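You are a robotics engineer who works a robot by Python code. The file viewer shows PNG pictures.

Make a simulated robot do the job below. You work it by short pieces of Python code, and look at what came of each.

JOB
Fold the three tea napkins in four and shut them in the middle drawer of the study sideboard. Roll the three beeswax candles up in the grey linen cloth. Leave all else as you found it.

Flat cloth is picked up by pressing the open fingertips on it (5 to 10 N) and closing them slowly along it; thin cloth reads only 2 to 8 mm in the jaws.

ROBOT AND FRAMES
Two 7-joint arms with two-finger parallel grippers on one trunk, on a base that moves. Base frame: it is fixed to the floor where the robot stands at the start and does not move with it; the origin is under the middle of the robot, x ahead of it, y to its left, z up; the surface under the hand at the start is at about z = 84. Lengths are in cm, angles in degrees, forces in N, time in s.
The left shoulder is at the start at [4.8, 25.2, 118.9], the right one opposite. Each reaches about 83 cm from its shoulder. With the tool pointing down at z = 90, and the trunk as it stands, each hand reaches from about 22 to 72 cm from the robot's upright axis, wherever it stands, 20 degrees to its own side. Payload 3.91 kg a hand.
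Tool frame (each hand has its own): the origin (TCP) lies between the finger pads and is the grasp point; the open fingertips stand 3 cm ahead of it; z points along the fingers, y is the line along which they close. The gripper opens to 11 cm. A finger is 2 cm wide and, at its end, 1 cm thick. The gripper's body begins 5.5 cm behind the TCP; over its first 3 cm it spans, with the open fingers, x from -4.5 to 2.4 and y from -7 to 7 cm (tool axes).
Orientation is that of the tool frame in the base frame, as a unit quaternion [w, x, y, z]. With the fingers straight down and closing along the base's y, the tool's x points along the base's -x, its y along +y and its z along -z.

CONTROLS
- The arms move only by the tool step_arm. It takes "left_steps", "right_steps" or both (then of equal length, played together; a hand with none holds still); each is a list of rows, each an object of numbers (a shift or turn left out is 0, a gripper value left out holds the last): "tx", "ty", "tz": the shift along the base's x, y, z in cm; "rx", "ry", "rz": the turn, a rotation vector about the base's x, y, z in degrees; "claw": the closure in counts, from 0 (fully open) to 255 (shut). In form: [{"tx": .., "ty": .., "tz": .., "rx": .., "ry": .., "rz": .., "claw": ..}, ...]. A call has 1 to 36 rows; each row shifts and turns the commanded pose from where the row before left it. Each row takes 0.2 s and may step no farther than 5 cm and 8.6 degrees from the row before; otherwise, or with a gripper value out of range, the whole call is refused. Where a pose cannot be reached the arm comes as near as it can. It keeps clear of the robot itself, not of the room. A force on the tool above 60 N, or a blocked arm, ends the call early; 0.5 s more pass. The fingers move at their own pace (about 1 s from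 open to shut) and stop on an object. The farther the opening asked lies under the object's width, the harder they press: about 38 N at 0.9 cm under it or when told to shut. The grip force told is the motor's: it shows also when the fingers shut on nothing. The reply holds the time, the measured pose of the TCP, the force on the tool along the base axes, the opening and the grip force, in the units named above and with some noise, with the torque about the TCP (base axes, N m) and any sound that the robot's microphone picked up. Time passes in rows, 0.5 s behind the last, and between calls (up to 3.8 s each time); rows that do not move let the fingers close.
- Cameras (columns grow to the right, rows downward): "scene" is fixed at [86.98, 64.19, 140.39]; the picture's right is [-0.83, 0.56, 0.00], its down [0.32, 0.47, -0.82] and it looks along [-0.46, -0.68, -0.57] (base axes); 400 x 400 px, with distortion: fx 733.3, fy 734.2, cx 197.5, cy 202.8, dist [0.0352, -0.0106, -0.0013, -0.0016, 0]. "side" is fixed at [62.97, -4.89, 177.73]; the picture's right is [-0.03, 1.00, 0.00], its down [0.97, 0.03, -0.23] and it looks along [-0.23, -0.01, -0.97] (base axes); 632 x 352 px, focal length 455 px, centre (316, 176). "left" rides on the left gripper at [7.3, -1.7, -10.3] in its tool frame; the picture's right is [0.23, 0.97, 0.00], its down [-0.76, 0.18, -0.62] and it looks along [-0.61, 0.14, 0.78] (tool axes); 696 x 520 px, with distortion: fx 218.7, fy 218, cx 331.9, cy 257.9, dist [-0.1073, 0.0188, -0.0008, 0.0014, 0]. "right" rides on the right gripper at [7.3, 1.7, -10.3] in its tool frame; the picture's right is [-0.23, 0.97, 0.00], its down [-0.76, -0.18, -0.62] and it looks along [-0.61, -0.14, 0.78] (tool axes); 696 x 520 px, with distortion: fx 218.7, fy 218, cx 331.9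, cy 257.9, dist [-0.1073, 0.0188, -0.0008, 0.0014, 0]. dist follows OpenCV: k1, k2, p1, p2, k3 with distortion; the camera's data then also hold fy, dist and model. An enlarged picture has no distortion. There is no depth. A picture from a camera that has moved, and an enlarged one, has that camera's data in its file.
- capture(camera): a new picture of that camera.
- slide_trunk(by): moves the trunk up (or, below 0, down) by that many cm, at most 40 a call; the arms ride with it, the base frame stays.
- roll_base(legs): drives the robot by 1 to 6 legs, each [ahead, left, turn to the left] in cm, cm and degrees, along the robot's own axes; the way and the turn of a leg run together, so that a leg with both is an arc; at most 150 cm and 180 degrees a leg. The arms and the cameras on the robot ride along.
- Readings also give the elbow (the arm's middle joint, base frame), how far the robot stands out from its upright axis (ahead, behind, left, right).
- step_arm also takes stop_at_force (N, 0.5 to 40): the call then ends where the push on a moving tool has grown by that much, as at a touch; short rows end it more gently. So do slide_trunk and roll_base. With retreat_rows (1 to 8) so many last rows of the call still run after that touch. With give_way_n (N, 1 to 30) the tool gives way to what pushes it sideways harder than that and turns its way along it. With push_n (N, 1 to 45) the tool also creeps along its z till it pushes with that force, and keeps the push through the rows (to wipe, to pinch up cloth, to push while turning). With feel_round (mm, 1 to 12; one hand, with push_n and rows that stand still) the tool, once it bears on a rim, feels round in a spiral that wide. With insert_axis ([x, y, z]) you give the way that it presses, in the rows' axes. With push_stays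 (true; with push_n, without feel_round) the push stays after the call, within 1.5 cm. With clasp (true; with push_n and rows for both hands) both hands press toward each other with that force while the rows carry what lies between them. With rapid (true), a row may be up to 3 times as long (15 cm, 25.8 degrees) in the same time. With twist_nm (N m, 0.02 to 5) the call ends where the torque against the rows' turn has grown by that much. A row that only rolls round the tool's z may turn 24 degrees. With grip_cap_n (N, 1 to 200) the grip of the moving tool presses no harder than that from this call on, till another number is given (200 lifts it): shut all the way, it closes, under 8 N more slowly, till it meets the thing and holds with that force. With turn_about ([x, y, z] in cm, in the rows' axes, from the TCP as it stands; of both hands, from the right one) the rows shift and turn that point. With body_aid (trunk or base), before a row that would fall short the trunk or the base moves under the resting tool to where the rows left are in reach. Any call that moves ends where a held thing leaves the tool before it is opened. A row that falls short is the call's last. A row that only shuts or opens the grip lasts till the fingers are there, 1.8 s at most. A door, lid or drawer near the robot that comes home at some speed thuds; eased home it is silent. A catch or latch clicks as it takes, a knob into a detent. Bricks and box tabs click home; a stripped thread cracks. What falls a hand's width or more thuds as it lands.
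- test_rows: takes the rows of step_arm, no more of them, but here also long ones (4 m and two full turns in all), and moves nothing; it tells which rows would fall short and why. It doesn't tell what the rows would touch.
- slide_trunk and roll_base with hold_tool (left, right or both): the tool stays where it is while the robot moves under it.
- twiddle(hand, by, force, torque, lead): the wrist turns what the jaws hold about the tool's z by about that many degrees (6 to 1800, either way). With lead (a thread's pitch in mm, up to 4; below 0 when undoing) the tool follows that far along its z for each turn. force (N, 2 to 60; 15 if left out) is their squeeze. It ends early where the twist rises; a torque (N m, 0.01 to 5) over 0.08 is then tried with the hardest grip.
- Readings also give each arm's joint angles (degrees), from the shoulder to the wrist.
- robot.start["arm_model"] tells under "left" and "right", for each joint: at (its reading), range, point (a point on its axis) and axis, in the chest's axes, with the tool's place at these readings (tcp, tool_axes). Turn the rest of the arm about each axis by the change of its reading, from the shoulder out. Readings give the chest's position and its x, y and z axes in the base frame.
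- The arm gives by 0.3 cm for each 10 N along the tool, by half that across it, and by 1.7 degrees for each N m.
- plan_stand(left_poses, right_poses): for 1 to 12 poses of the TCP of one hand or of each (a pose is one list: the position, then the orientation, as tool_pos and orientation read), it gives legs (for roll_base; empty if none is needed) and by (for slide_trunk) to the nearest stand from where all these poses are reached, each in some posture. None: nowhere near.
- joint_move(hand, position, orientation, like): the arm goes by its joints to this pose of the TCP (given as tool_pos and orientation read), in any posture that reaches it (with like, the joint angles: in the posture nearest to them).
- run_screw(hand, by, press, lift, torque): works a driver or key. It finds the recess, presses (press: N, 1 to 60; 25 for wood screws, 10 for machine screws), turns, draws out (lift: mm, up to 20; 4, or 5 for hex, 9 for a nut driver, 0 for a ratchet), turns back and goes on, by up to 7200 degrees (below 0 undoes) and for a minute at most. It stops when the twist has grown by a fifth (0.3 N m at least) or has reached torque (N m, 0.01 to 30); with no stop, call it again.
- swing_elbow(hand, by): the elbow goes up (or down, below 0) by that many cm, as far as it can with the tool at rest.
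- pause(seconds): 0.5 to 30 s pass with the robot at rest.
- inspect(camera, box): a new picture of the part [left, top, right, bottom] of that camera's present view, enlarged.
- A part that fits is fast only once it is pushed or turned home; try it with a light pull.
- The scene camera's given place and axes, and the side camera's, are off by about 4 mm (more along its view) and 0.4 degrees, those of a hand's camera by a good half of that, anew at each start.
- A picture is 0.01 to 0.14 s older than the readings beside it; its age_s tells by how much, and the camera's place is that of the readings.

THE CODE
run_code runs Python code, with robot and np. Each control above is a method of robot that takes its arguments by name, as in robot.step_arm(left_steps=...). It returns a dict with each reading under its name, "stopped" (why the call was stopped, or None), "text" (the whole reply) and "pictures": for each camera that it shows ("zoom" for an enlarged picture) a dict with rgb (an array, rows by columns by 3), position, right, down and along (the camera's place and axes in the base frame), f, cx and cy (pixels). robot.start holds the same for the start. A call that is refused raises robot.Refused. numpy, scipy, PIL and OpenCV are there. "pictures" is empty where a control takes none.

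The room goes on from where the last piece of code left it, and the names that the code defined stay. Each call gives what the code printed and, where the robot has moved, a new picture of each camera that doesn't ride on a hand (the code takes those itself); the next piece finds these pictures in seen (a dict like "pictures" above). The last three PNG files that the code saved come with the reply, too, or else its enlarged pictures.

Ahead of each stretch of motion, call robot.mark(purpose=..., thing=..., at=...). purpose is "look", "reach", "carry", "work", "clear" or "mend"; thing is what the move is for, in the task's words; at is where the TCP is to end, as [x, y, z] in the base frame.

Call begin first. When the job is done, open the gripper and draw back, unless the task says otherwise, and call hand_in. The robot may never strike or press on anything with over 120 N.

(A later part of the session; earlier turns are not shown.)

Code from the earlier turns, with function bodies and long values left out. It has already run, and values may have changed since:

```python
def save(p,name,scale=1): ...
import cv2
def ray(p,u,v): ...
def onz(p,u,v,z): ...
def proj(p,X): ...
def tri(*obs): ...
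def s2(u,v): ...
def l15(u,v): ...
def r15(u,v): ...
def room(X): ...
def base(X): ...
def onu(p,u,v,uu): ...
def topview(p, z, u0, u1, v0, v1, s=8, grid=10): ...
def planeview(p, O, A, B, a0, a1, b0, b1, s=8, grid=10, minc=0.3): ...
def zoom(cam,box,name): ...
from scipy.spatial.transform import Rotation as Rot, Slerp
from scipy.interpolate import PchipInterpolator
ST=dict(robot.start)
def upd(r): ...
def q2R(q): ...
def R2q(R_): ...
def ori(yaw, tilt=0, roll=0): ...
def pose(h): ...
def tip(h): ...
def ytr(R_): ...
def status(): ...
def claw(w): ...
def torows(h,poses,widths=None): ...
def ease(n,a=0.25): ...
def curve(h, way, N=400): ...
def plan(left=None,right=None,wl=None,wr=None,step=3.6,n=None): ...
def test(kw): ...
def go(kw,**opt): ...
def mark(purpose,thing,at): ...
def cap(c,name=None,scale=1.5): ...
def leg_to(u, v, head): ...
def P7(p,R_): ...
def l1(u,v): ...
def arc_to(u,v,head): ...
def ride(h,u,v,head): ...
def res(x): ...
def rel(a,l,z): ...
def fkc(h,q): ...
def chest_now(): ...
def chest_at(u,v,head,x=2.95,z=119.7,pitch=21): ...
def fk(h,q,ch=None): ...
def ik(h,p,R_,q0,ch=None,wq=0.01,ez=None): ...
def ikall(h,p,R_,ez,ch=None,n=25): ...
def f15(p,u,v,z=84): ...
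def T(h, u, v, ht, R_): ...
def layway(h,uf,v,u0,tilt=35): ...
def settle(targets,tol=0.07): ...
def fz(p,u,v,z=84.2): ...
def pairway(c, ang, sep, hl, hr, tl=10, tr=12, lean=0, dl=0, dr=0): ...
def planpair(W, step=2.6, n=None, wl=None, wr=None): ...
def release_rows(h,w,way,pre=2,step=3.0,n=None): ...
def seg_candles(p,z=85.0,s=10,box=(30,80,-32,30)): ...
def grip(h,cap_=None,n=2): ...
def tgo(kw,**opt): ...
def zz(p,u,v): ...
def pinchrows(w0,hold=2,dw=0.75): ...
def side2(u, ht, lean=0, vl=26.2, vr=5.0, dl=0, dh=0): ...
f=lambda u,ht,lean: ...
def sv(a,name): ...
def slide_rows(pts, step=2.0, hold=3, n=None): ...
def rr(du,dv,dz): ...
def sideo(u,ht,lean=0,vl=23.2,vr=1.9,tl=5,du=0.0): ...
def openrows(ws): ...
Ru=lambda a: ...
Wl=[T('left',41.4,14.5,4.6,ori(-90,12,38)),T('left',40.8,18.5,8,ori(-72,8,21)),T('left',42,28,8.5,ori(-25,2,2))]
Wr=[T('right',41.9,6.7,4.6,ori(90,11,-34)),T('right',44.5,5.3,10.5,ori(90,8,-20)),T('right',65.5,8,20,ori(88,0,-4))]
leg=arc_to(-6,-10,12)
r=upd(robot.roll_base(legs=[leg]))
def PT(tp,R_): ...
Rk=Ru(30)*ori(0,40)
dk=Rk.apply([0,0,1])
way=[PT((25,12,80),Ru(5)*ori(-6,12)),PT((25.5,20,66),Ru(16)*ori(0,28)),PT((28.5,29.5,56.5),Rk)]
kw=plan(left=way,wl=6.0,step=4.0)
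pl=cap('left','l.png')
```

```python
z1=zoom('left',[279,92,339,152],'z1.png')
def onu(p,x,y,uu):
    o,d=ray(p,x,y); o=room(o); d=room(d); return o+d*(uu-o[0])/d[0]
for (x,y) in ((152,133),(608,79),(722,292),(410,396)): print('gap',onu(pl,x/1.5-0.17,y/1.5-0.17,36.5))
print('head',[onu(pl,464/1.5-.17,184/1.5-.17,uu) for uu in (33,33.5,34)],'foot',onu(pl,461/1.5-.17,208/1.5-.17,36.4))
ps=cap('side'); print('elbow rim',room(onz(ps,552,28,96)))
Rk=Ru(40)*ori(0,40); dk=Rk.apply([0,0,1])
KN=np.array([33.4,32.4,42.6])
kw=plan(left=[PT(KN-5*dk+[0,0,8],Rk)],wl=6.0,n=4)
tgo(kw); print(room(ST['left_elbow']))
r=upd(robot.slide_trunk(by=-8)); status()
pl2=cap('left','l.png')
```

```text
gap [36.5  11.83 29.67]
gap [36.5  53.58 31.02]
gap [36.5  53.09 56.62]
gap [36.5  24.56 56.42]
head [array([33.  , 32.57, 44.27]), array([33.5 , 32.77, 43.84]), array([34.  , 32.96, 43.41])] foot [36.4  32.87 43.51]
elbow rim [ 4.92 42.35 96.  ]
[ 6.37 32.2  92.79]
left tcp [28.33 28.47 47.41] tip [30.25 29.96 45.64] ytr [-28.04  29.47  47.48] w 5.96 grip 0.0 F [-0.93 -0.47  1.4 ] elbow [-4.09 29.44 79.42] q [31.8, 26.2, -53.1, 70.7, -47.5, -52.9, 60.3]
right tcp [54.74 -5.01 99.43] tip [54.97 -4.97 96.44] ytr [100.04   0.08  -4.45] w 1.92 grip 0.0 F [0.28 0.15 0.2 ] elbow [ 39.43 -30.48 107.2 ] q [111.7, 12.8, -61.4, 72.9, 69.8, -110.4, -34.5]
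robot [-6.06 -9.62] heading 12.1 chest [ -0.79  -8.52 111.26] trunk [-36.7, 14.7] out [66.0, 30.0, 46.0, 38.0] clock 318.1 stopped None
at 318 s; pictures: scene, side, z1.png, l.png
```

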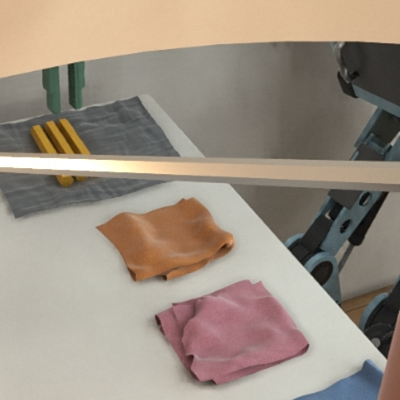

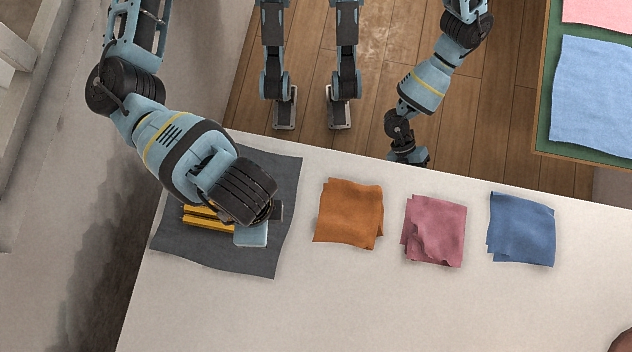

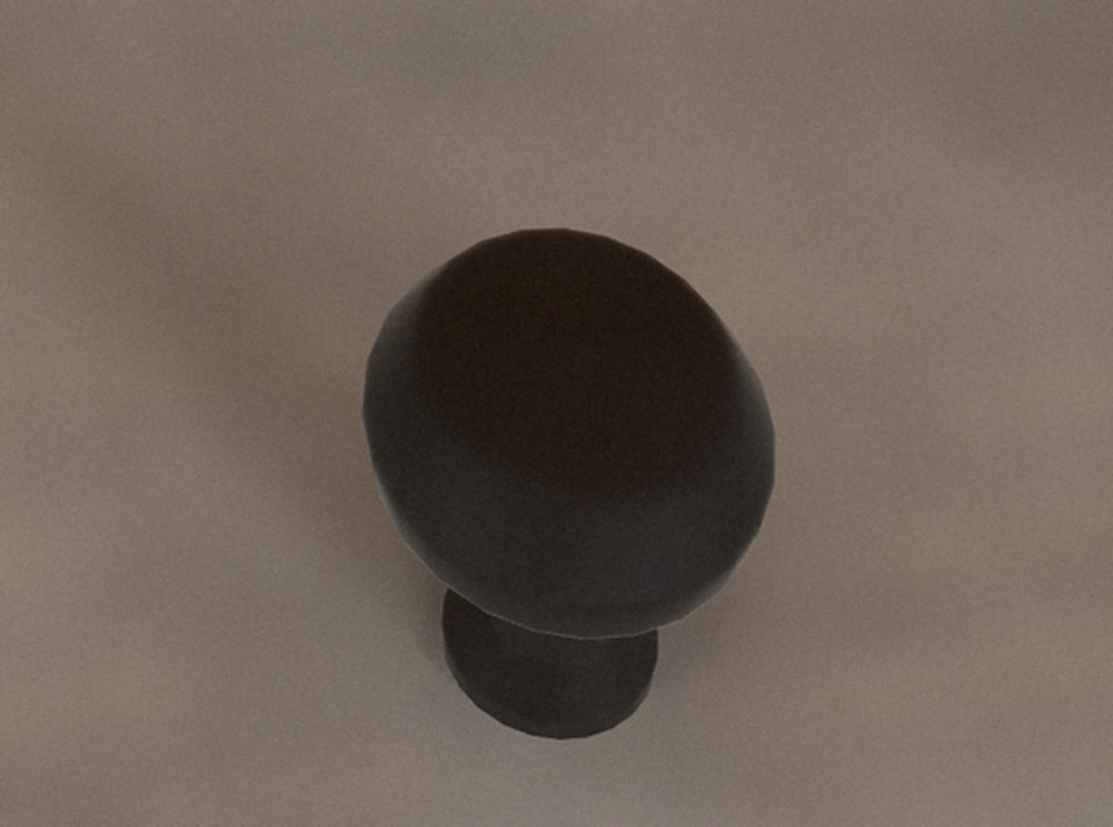

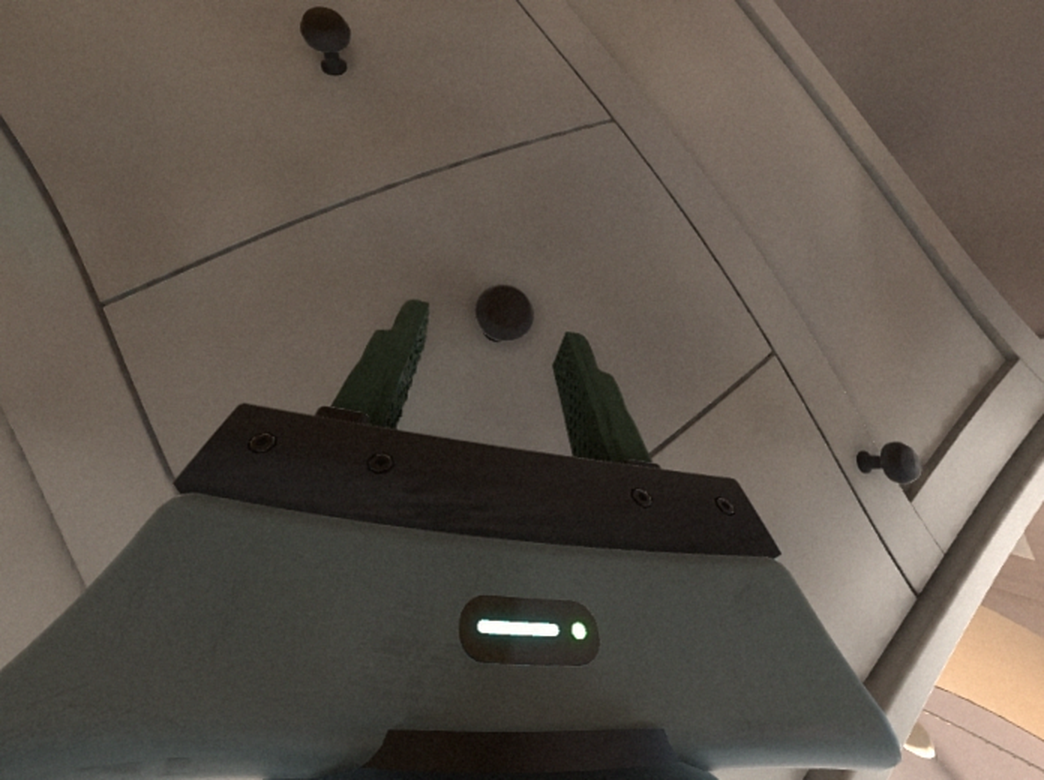

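```python
def blob(p,x,y,r=30,th=45):
    im=np.asarray(p['rgb']).astype(float).mean(2); x=int(x);y=int(y)
    m=(cv2.GaussianBlur(im,(0,0),0.8)[y-r:y+r,x-r:x+r]<th).astype(np.uint8)
    m=cv2.morphologyEx(m,cv2.MORPH_OPEN,cv2.getStructuringElement(cv2.MORPH_ELLIPSE,(23,23)))
    ys,xs=np.nonzero(m); return xs.mean()+x-r,ys.mean()+y-r,np.sqrt(len(xs)/np.pi)
b1=blob(pl,309,123,th=55); b2=blob(pl2,336,208,th=55); print(b1,b2)
def tri2(obs):
    A=np.zeros((3,3));b=np.zeros(3)
    for p,x,y in obs:
        o,d=ray(p,x,y); d=d/np.linalg.norm(d); Mx=np.eye(3)-np.outer(d,d); A+=Mx;b+=Mx@o
    X=np.linalg.solve(A,b); return room(X),[float(np.linalg.norm(np.cross(X-ray(p,x,y)[0],ray(p,x,y)[1]/np.linalg.norm(ray(p,x,y)[1])))) for p,x,y in obs]
print(tri2([(pl,b1[0],b1[1]),(pl2,b2[0],b2[1])]))
print('corner',tri2([(pl,608/1.5-.17,79/1.5-.17),(pl2,612/1.5-.17,120/1.5-.17)]),tri2([(pl,152/1.5-.17,133/1.5-.17),(pl2,102/1.5-.17,305/1.5-.17)]),tri2([(pl,722/1.5-.17,292/1.5-.17),(pl2,774/1.5-.17,354/1.5-.17)]))
print([onu(pl2,b2[0],b2[1],uu) for uu in (33,33.5,34)])
print(ST['chest axes'])
```

```text
(np.float64(308.59151193633954), np.float64(122.69761273209548), np.float64(15.492115871712882)) (np.float64(335.4109347442681), np.float64(208.28395061728395), np.float64(18.999037105401385))
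(array([33.59, 32.43, 43.87]), [0.28439248621847696, 0.2843924862184723])
corner (array([37.43, 54.3 , 30.13]), [0.2896493673985882, 0.2896493673985859]) (array([34.05, 13.04, 32.82]), [0.2398308232246075, 0.23983082322460528]) (array([36.57, 52.89, 56.65]), [0.17934977679376884, 0.17934977679376934])
[array([33.  , 31.88, 44.08]), array([33.5 , 32.08, 43.94]), array([34.  , 32.29, 43.8 ])]
[[0.8692, 0.0328, -0.4934], [-0.0376, 0.9993, 0.0001], [0.4931, 0.0185, 0.8698]]
at 318 s; pictures: none, as the robot has not moved
```

```python
KN=np.array([33.55,32.2,43.9])
mark('reach','middle drawer of the sideboard',KN-1.2*dk)
kw=plan(left=[PT(KN+1.8*dk,Rk)],n=5)
for r_,w in zip(kw['left_steps'],(6,6,5.5,5,4.6)): r_['claw']=claw(w)
kw['left_steps']+=[dict(claw=255),dict(claw=255)]
tgo(kw); status()
mark('work','middle drawer of the sideboard',KN-1.2*dk-[4,0,0])
r=go(dict(left_steps=[rr(-0.5,0,0),rr(-1.0,0,0),rr(-1.2,0,0),rr(-1.3,0,0)]),stop_at_force=35)
status(); p=cap('left','l.png')
```

```text
left tcp [32.75 31.93 44.81] tip [34.69 33.41 43.07] ytr [-28.62  29.66  48.04] w 3.37 grip 37.7 F [-3.03  3.32 10.3 ] elbow [ 0.92 27.58 79.2 ] q [40.0, 21.1, -53.0, 52.1, -51.7, -43.0, 67.2]
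right tcp [54.65 -5.01 99.3 ] tip [54.87 -4.97 96.31] ytr [100.04   0.08  -4.29] w 1.92 grip 0.0 F [0.28 0.15 0.1 ] elbow [ 39.43 -30.48 107.2 ] q [111.7, 12.8, -61.5, 72.8, 69.8, -110.3, -34.5]
robot [-6.06 -9.62] heading 12.1 chest [ -0.83  -8.54 111.26] trunk [-36.7, 14.7] out [66.0, 30.0, 43.0, 38.0] clock 320.2 stopped None
left tcp [29.58 31.93 44.81] tip [31.54 33.39 43.08] ytr [-29.31  29.8   48.25] w 3.37 grip 37.8 F [14.06  4.32  5.  ] elbow [-1.96 28.81 79.3 ] q [35.4, 24.2, -52.7, 58.0, -53.3, -44.8, 68.2]
right tcp [54.75 -5.01 99.26] tip [54.97 -4.97 96.27] ytr [100.04   0.08  -4.29] w 1.92 grip 0.0 F [0.28 0.15 0.1 ] elbow [ 39.43 -30.48 107.2 ] q [111.7, 12.8, -61.5, 72.8, 69.8, -110.3, -34.5]
robot [-6.06 -9.62] heading 12.1 chest [ -0.72  -8.51 111.27] trunk [-36.7, 14.7] out [66.0, 30.0, 45.0, 38.0] clock 322.2 stopped None
at 322 s; pictures: scene, side, l.png
```

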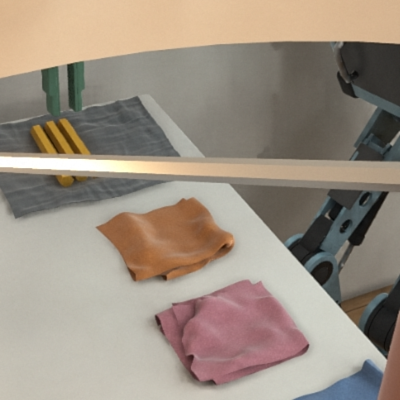

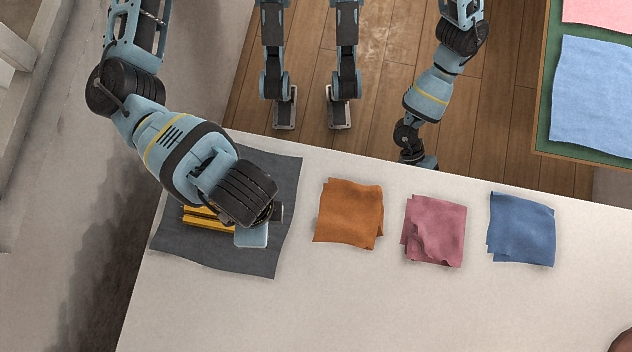

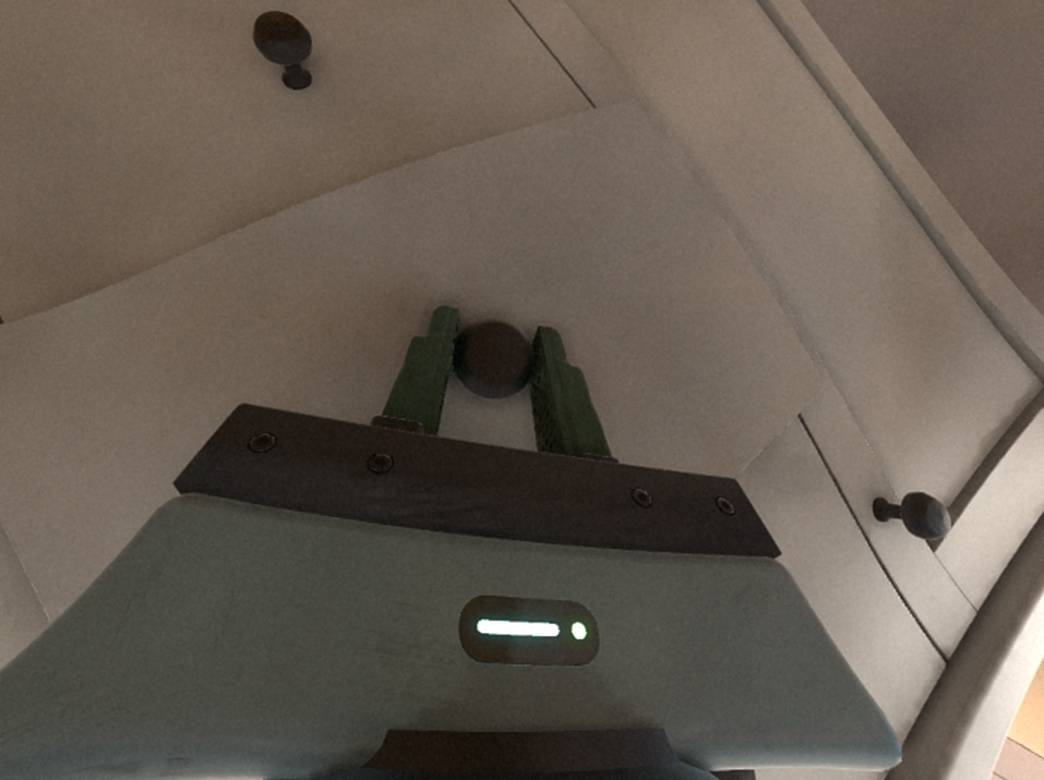

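```python
ps=cap('side'); k_=[room(onz(ps,x,y,40)).round(1) for x,y in((362,85),(347,100),(332,85))]; print(k_)
assert k_[0][1]<10
mark('work','middle drawer of the sideboard',pose('left')[0]-[22.5,0,0])
rows=slide_rows([(-22.5,0)],step=2.2,hold=0); print(len(rows)); test(dict(left_steps=rows))
r=go(dict(left_steps=rows),give_way_n=8)
status(); p=cap('left','l.png'); z1=zoom('side',[300,20,580,200],'z1.png')
```

```text
[array([-1.5,  8.2, 40. ]), array([ 4.6,  4.4, 40. ]), array([ 0.5, -1.4, 40. ])]
13
every row is in reach
left tcp [ 7.22 31.88 44.85] tip [ 9.2  33.32 43.11] ytr [-29.31  30.2   47.77] w 3.37 grip 38.3 F [14.28  2.53  6.5 ] elbow [-15.97  32.31  83.2 ] q [9.4, 36.6, -52.8, 74.0, -69.9, -55.3, 87.3]
right tcp [54.74 -5.02 99.26] tip [54.96 -4.98 96.27] ytr [100.04   0.08  -4.29] w 1.92 grip 0.1 F [0.26 0.25 0.  ] elbow [ 39.43 -30.48 107.2 ] q [111.7, 12.8, -61.5, 72.8, 69.8, -110.3, -34.5]
robot [-6.06 -9.62] heading 12.1 chest [ -0.73  -8.52 111.26] trunk [-36.7, 14.7] out [66.0, 30.0, 51.0, 38.0] clock 325.2 stopped None
at 325 s; pictures: scene, side, l.png, z1.png
```

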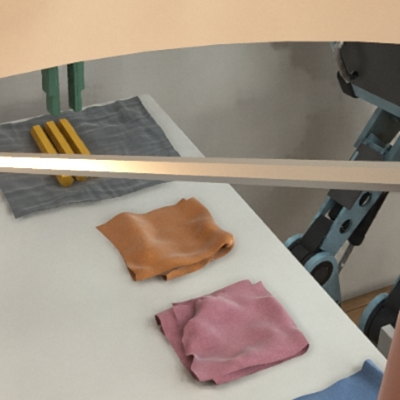

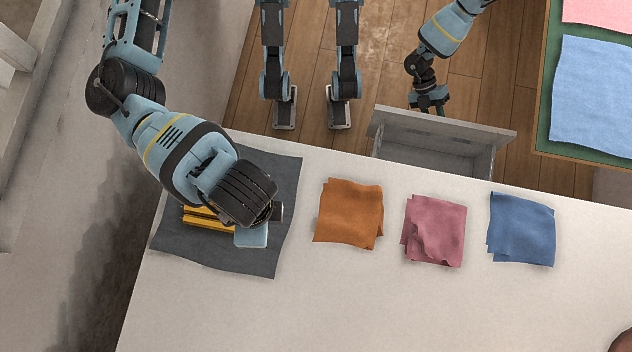

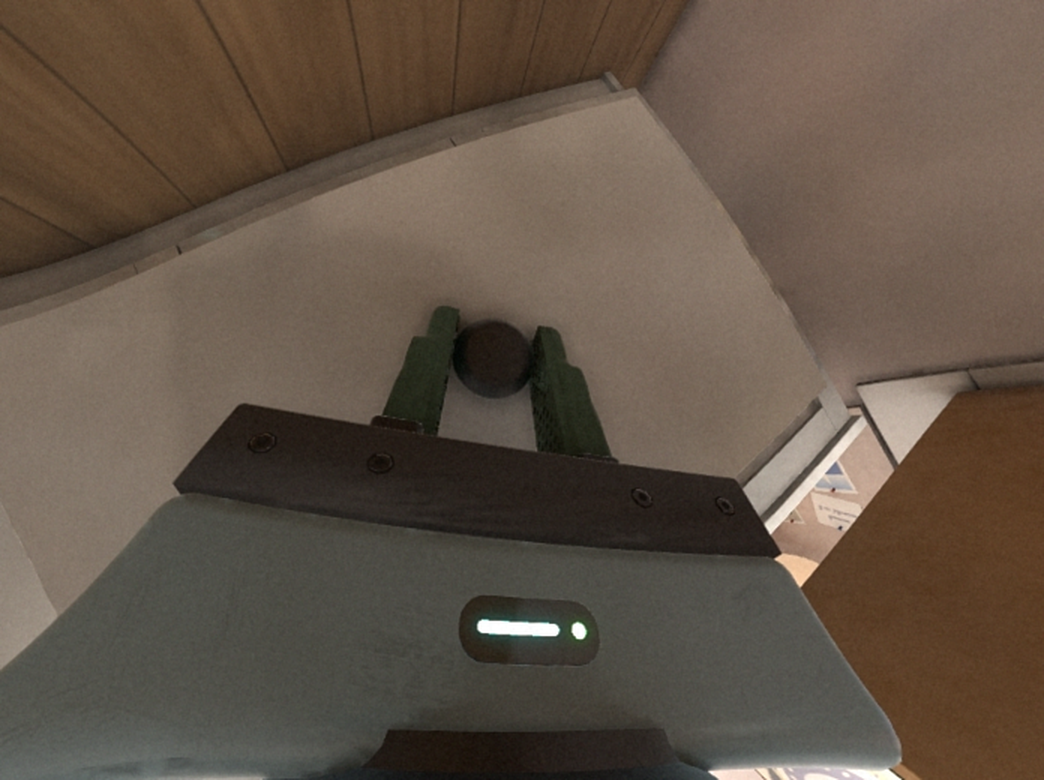

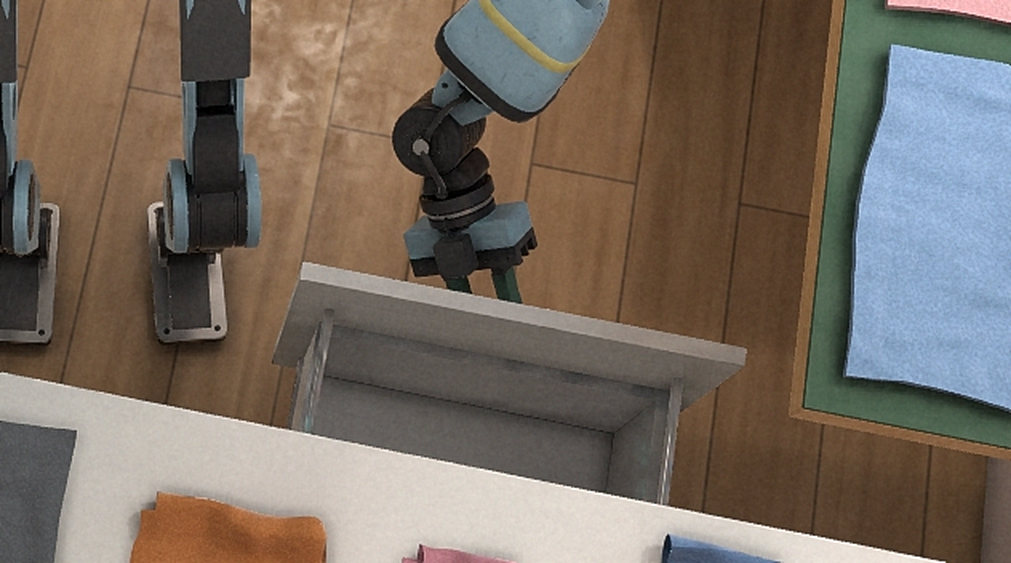

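```python
def zu(p,x,y,uu): return onu(p,x/1.6-.19,y/1.6-.19,uu).round(1)
print('front top',[fz(z1,x,y,56).round(1) for x,y in((303,263),(301,279),(745,349),(745,365))])
for uu in (12.8,14):
    print(uu,'floor edge',zu(z1,325,379,uu),zu(z1,613,433,uu),'rails',zu(z1,329,312,uu),zu(z1,678,380,uu),'box top',zu(z1,334,325,uu),zu(z1,662,394,uu),'bottom',zu(z1,273,361,uu),zu(z1,682,411,uu))
z2=zoom('side',[360,95,525,190],'z2.png')
```

```text
front top [array([10.9, 12.7, 56. ]), array([12.5, 12.8, 56. ]), array([11. , 53.1, 56. ]), array([12.5, 53.2, 56. ])]
12.8 floor edge [12.8 18.7 30.6] [12.8 49.7 31.4] rails [12.8 16.3 50.1] [12.8 49.5 50. ] box top [12.8 17.2 47. ] [12.8 49.7 45.6] bottom [12.8 12.7 33.1] [12.8 53.  42. ]
14 floor edge [14.  18.4 34.1] [14.  48.7 34.9] rails [14.  16.  53.2] [14.  48.5 53.1] box top [14.  17.  50.1] [14.  48.6 48.8] bottom [14.  12.6 36.6] [14.  51.9 45.3]
at 325 s; pictures: z2.png
```

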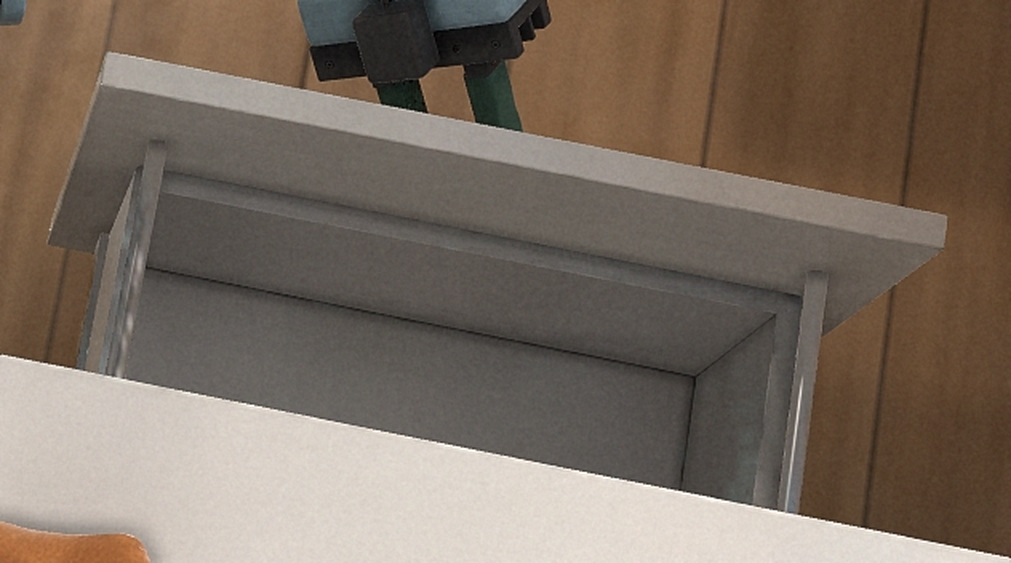

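```python
mark('work','middle drawer of the sideboard',pose('left')[0]-[6.5,0,0])
r=go(dict(left_steps=slide_rows([(-6.5,0)],step=1.5,hold=0)),stop_at_force=15)
status()
KO=pose('left')[0].copy(); print('open by',32.75-KO[0])
z2=zoom('side',[350,75,530,190],'z2.png')
```

```text
left tcp [ 0.74 31.9  44.88] tip [ 2.71 33.33 43.13] ytr [-29.35  30.1   47.63] w 3.37 grip 37.5 F [15.15  2.17  8.9 ] elbow [-18.63  32.35  84.5 ] q [3.7, 37.8, -54.1, 72.5, -75.5, -58.7, 95.1]
right tcp [54.76 -5.03 99.25] tip [54.98 -4.99 96.26] ytr [100.04   0.08  -4.29] w 1.92 grip 0.2 F [0.28 0.15 0.2 ] elbow [ 39.43 -30.48 107.2 ] q [111.7, 12.8, -61.5, 72.8, 69.8, -110.3, -34.5]
robot [-6.06 -9.62] heading 12.1 chest [ -0.71  -8.53 111.26] trunk [-36.7, 14.7] out [66.0, 30.0, 52.0, 38.0] clock 328.2 stopped None
open by 32.009542745321426
at 328 s; pictures: scene, side, z2.png
```

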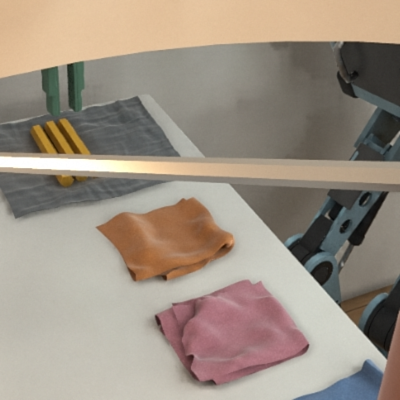

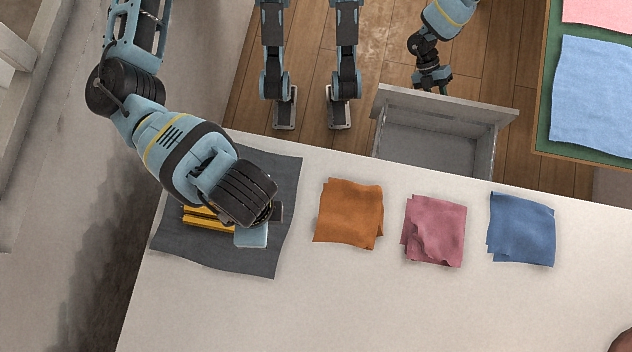

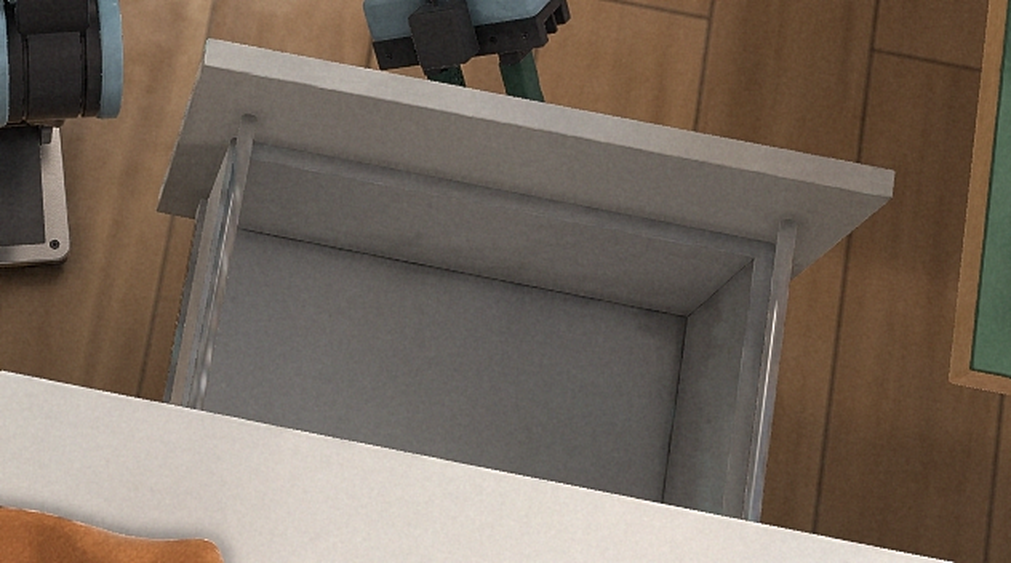

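```python
mark('clear','middle drawer of the sideboard',KO-4.5*dk+[0,0,8])
rows=[dict(claw=claw(5.0)),dict(claw=claw(6.0))]+plan(left=[(KO-4.8*dk,Rk)],n=3)['left_steps']
tgo(dict(left_steps=rows))
r=upd(robot.slide_trunk(by=8)); status()
mark('reach','blue tea napkin',T('left',44.5,46.5,0,ori(0,15))[0])
way=[PT((0.5,28,61),Ru(28)*ori(0,34)),PT((11,25,66),Ru(12)*ori(0,22)),PT((22,25,75),Ru(3)*ori(0,15))]
kw=plan(left=way,wl=7.4,step=4.0); print(len(kw['left_steps']))
tgo(kw); status()
pd=cap('left','l.png')
```

```text
left tcp [-3.4  29.3  55.39] tip [-1.49 30.79 53.62] ytr [-28.05  28.99  47.5 ] w 5.96 grip 0.1 F [-0.62 -0.52  1.7 ] elbow [-25.49  28.69  94.4 ] q [-16.5, 32.6, -38.3, 79.1, -82.7, -53.9, 88.0]
right tcp [ 54.83  -4.96 107.18] tip [ 55.05  -4.9  104.19] ytr [100.06   0.4   -4.29] w 1.92 grip 0.0 F [0.1  0.02 0.2 ] elbow [ 36.62 -27.86 113.39] q [98.2, 6.7, -49.9, 65.3, 56.0, -114.2, -43.0]
robot [-6.06 -9.62] heading 12.1 chest [ -3.03  -9.   119.63] trunk [-44.7, 6.7] out [66.0, 28.0, 50.0, 35.0] clock 331.7 stopped None
12
left tcp [21.28 24.83 77.96] tip [22.04 24.97 75.06] ytr [-0.64 14.75  2.9 ] w 7.44 grip 0.0 F [-0.36 -0.27 -0.1 ] elbow [-10.54  38.87  94.8 ] q [16.9, 46.3, -26.9, 128.8, 27.8, -86.3, 31.8]
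right tcp [ 54.78  -4.97 107.29] tip [ 55.   -4.9 104.3] ytr [100.14   0.4   -4.3 ] w 1.92 grip 0.1 F [0.2  0.03 0.1 ] elbow [ 36.62 -27.86 113.39] q [98.3, 6.7, -50.0, 65.4, 56.1, -114.3, -42.9]
robot [-6.06 -9.62] heading 12.1 chest [ -3.03  -8.99 119.61] trunk [-44.7, 6.7] out [66.0, 28.0, 56.0, 35.0] clock 334.6 stopped None
at 335 s; pictures: scene, side, l.png
```

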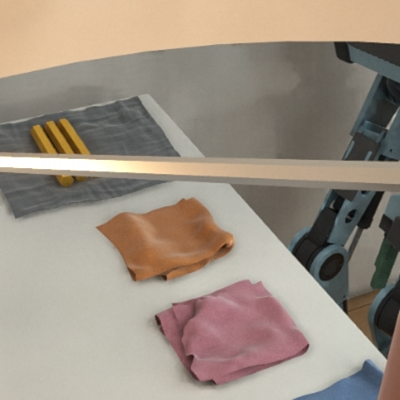

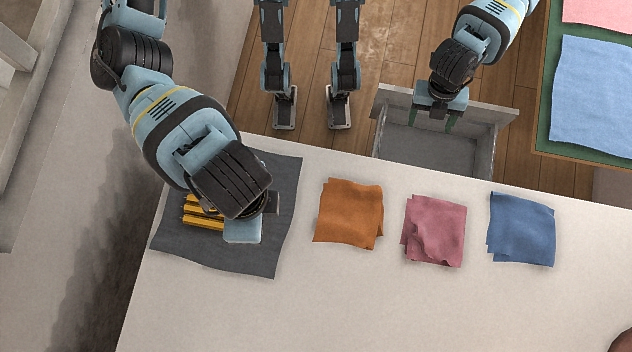

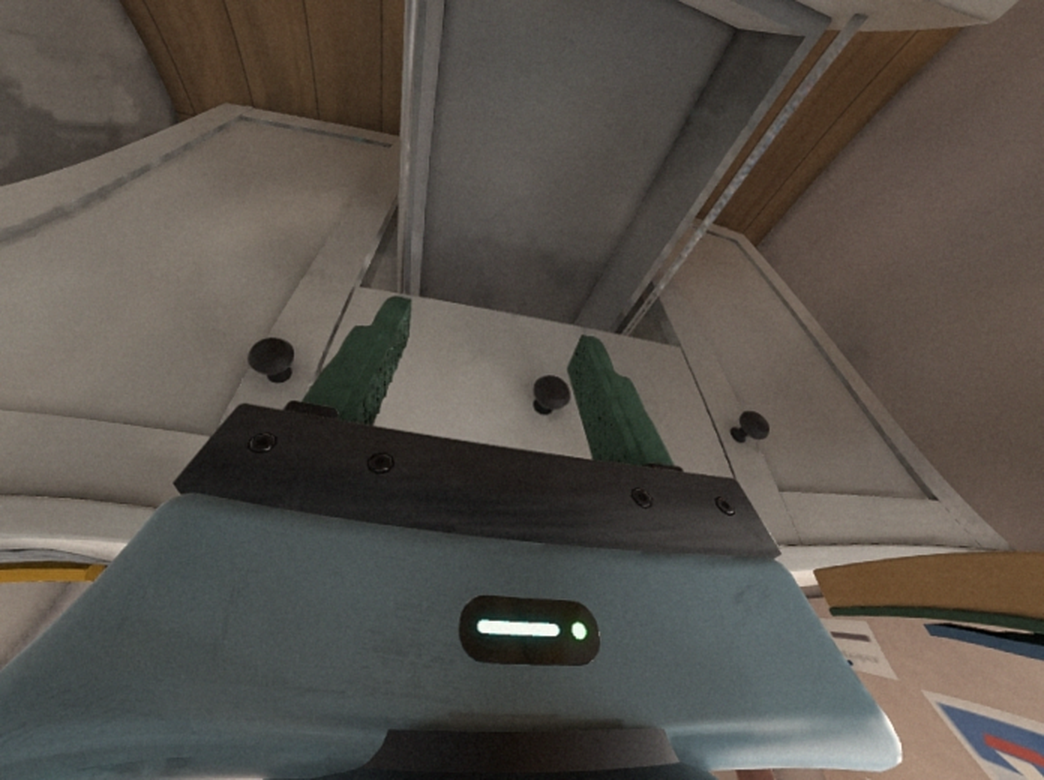

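```python
print('floor corner',tri2([(pd,737/1.5-.17,28/1.5-.17),(z2,686/1.6-.19,316/1.6-.19)]))
print('box top corner',tri2([(pd,802/1.5-.17,37/1.5-.17),(z2,753/1.6-.19,259/1.6-.19)]))
print('rail',tri2([(pd,860/1.5-.17,17/1.5-.17),(z2,788/1.6-.19,221/1.6-.19)]))
for zz_ in (33,34,35): print(zz_,[f15(pd,x,y,zz_).round(1) for x,y in((737,28),(580,322),(447,5),(422,290))])
def simpath(h,poses,q0,ch=None,show=True):
    q=np.array(q0,float); out=[]
    for p,R_ in poses:
        q,e,pts=ik(h,p,R_,q,ch); out.append((q.copy(),e,pts[3]))
    if show:
        for q,e,el in out[::2]+[out[-1]]: print(q.round(0),round(e,2),el.round(1))
    return out
# check of the model on the last move
K=[(np.array([-3.4,29.3,55.39]),Rk)]+way
def interp(K,n=20):
    t=np.linspace(0,1,len(K)); f=PchipInterpolator(t,np.array([k[0] for k in K])); sl=Slerp(t,Rot.concatenate([k[1] for k in K])); s=np.linspace(0,1,n+1)[1:]
    return list(zip(f(s),sl(s)))
o=simpath('left',interp(K),[-16.5,32.6,-38.3,79.1,-82.7,-53.9,88.0])
print('next')
way2=[PT((27.5,28,87),ori(0,13)),T('left',36,37,8,ori(0,14)),T('left',43.5,46,5,ori(0,15))]
o=simpath('left',interp([pose('left')]+way2),ST['left_joint angles'])
```

```text
floor corner (array([ 7.1 , 48.95, 33.88]), [0.05485541011630385, 0.054855410116290595])
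box top corner (array([ 7.17, 49.05, 45.77]), [0.05768604738542806, 0.057686047385417306])
rail (array([ 6.06, 49.51, 49.98]), [0.01181802195695111, 0.011818021956962778])
33 [array([ 7.1, 49.3, 33. ]), array([54.5, 49.9, 33. ]), array([13.2, 16.6, 33. ]), array([53.8, 16.3, 33. ])]
34 [array([ 7.1, 48.8, 34. ]), array([53.7, 49.4, 34. ]), array([13.1, 16.7, 34. ]), array([53. , 16.5, 34. ])]
35 [array([ 7.2, 48.3, 35. ]), array([52.9, 48.9, 35. ]), array([13.1, 16.8, 35. ]), array([52.2, 16.6, 35. ])]
[-19.  34. -37.  84. -80. -53.  86.] 0.0 [-26.3  29.4  95.5]
[-23.  37. -35.  94. -73. -51.  79.] 0.0 [-27.5  30.6  97.3]
[-26.  39. -32. 103. -65. -51.  73.] 0.0 [-28.2  31.7  98.8]
[-28.  41. -31. 110. -56. -51.  67.] 0.0 [-28.3  32.7  99.8]
[-26.  43. -29. 117. -41. -52.  57.] 0.0 [-27.4  33.7  99.7]
[-21.  43. -28. 122. -25. -56.  46.] 0.0 [-25.6  34.1  98.3]
[-14.  43. -26. 125. -10. -63.  37.] 0.0 [-23.1  34.6  96.6]
[ -8.  42. -24. 128.   1. -69.  31.] 0.0 [-20.8  34.8  95.2]
[ -1.  41. -21. 129.  11. -77.  27.] 0.0 [-17.9  34.9  93.7]
[  7.  39. -19. 129.  19. -86.  24.] 0.0 [-14.3  34.9  92.4]
[ 12.  38. -18. 129.  24. -90.  22.] 0.0 [-12.2  34.8  91.8]
next
[ 19.  47. -25. 131.  31. -90.  32.] 0.0 [-9.5 39.2 95. ]
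[ 24.  46. -21. 132.  38. -97.  31.] 0.0 [-7.4 39.5 95.1]
[  30.   45.  -19.  131.   44. -103.   30.] 0.0 [-4.9 40.  95.6]
[  36.   44.  -17.  128.   48. -106.   27.] 0.0 [-2.6 40.1 96. ]
[  41.   43.  -15.  123.   50. -108.   23.] 0.0 [-0.5 40.2 96.6]
[  46.   43.  -14.  116.   51. -109.   18.] 0.0 [ 1.5 40.5 97.6]
[  50.   42.  -13.  108.   50. -108.   12.] 0.0 [ 3.4 40.5 98.4]
[  54.   41.  -13.  100.   48. -106.    6.] 0.0 [ 5.  40.3 99.1]
[  58.   40.  -14.   91.   47. -103.    1.] 0.0 [ 6.5 40.2 99.8]
[ 61.  39. -16.  81.  45. -99.  -5.] 0.0 [  8.1  39.9 100.7]
[ 63.  38. -16.  76.  44. -96.  -8.] 0.0 [  8.9  39.7 101.1]
at 335 s; pictures: none, as the robot has not moved
```

```python
kw=plan(left=way2,wl=7.4,step=4.0); print(len(kw['left_steps']))
tgo(kw); status()
pl=cap('left','l.png'); sv(topview(pl,84.2,32,58,34,60,s=24,grid=5),'tv.png')
```

```text
13
left tcp [42.78 46.03 91.57] tip [43.55 46.02 88.67] ytr [-0.23 14.89 -0.16] w 7.44 grip 0.0 F [-0.18 -0.13  0.  ] elbow [  8.01  41.93 103.59] q [67.0, 44.3, -28.1, 75.2, 53.7, -90.5, -3.4]
right tcp [ 54.79  -4.96 107.3 ] tip [ 55.02  -4.9  104.31] ytr [100.14   0.4   -4.46] w 1.92 grip 0.1 F [0.3  0.05 0.1 ] elbow [ 36.62 -27.86 113.39] q [98.3, 6.7, -50.0, 65.4, 56.0, -114.3, -42.9]
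robot [-6.06 -9.62] heading 12.1 chest [ -3.03  -8.99 119.63] trunk [-44.7, 6.7] out [66.0, 28.0, 55.0, 35.0] clock 337.6 stopped None
at 338 s; pictures: scene, side, l.png, tv.png
```

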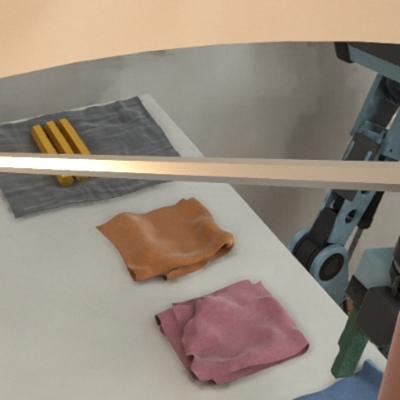

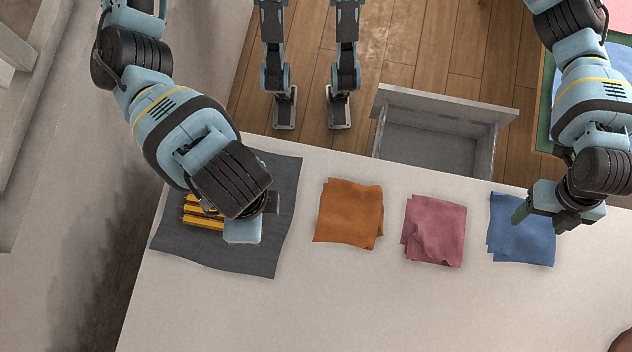

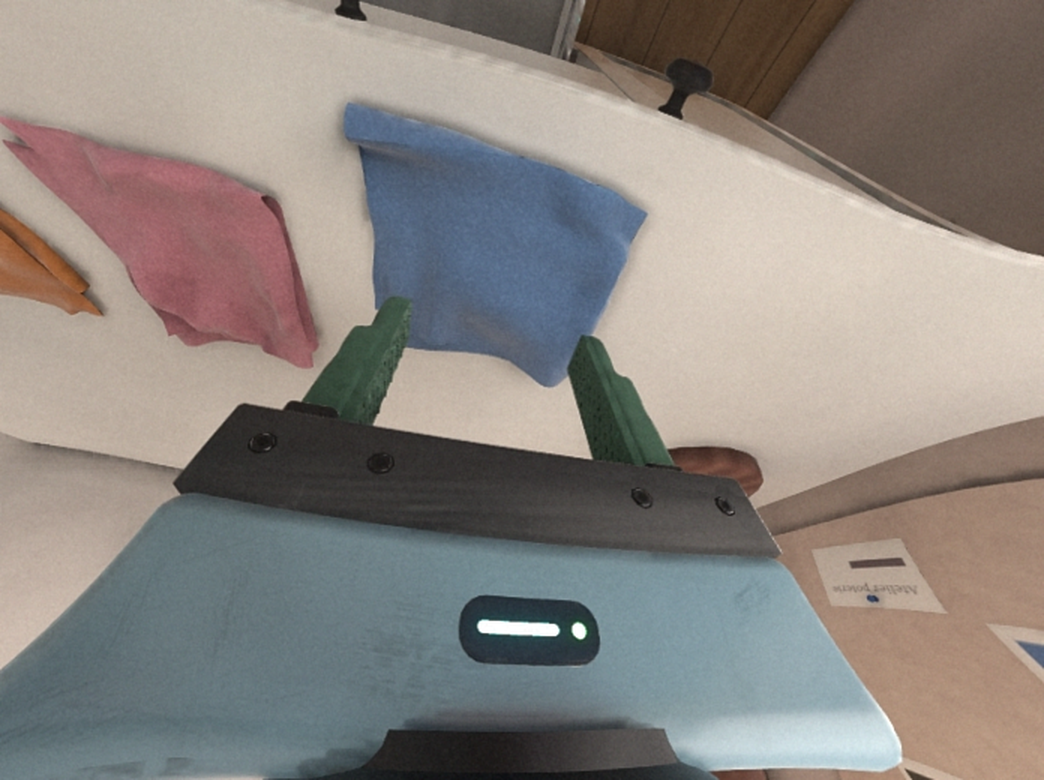

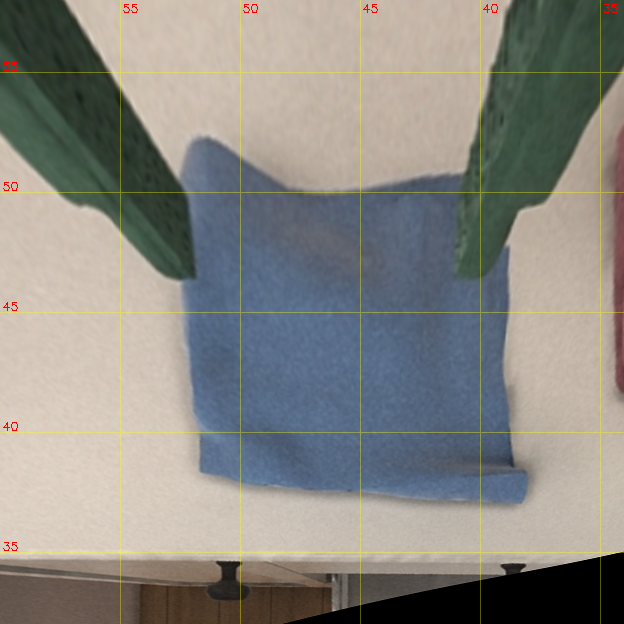

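```python
tq0=room(ST['left_wrist_torque']); print('zero',tq0)
kw=plan(left=[T('left',43.7,45.9,1.3,Ru(0.6)*ori(0,15))],n=3); tgo(kw)
r=go(dict(left_steps=[dict(tx=0.)]*4),push_n=10)
status(); print(room(ST['left_wrist_torque'])-tq0); pl=cap('left','l.png')
```

```text
zero [ 0.03 -0.04  0.  ]
left tcp [43.24 45.88 86.88] tip [44.04 45.91 83.99] ytr [ 0.12 15.42  0.53] w 7.44 grip 0.0 F [-2.35  0.09  9.1 ] elbow [  7.98  40.92 102.  ] q [64.1, 42.1, -29.1, 71.2, 51.2, -84.2, -4.7]
right tcp [ 54.74  -4.99 107.29] tip [ 54.96  -4.93 104.3 ] ytr [100.14   0.4   -4.46] w 1.92 grip 0.0 F [0.2  0.03 0.  ] elbow [ 36.62 -27.86 113.39] q [98.2, 6.7, -50.0, 65.4, 56.0, -114.2, -42.9]
robot [-6.06 -9.62] heading 12.1 chest [ -3.13  -9.05 119.63] trunk [-44.7, 6.7] out [66.0, 28.0, 54.0, 35.0] clock 339.9 stopped None
[-0.25  0.07 -0.05]
at 340 s; pictures: scene, side, l.png
```

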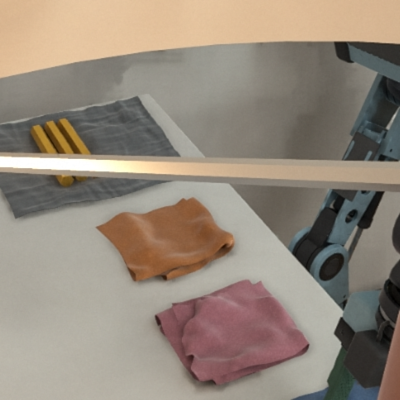

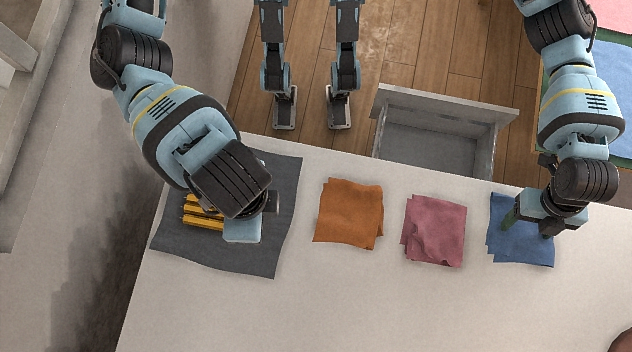

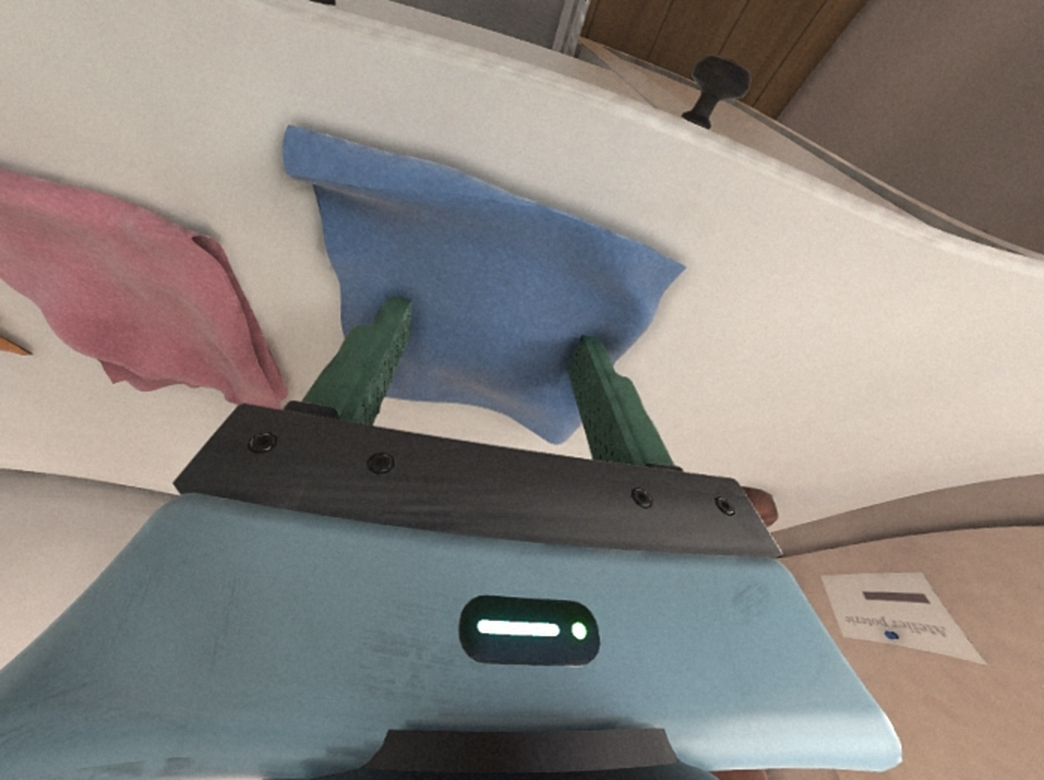

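```python
def rollrow(a):
    rv=base([a,0,0]); return dict(rx=float(rv[0]),ry=float(rv[1]))
r=go(dict(left_steps=[rollrow(-0.55),dict(tx=0.)]+[dict(claw=claw(w)) for w in (6.7,6.0,5.3,4.6)]),push_n=10)
status(); print(room(ST['left_wrist_torque'])-tq0); pl=cap('left','l.png'); z=zoom('side',[470,170,590,280],'z.png')
```

```text
left tcp [43.33 45.83 86.87] tip [44.15 45.83 83.98] ytr [ 0.18 15.68  0.08] w 4.55 grip 1.2 F [-0.07 -0.72  9.9 ] elbow [  7.9   40.9  101.89] q [63.9, 42.0, -28.8, 71.3, 51.4, -83.9, -4.7]
right tcp [ 54.74  -5.01 107.32] tip [ 54.97  -4.95 104.33] ytr [100.14   0.4   -4.46] w 1.92 grip 0.1 F [ 0.18  0.13 -0.1 ] elbow [ 36.62 -27.86 113.39] q [98.3, 6.7, -50.0, 65.4, 56.0, -114.3, -42.9]
robot [-6.06 -9.62] heading 12.1 chest [ -3.12  -9.07 119.62] trunk [-44.7, 6.7] out [66.0, 28.0, 54.0, 35.0] clock 342.2 stopped None
[-0.09  0.04  0.  ]
at 342 s; pictures: scene, side, l.png, z.png
```

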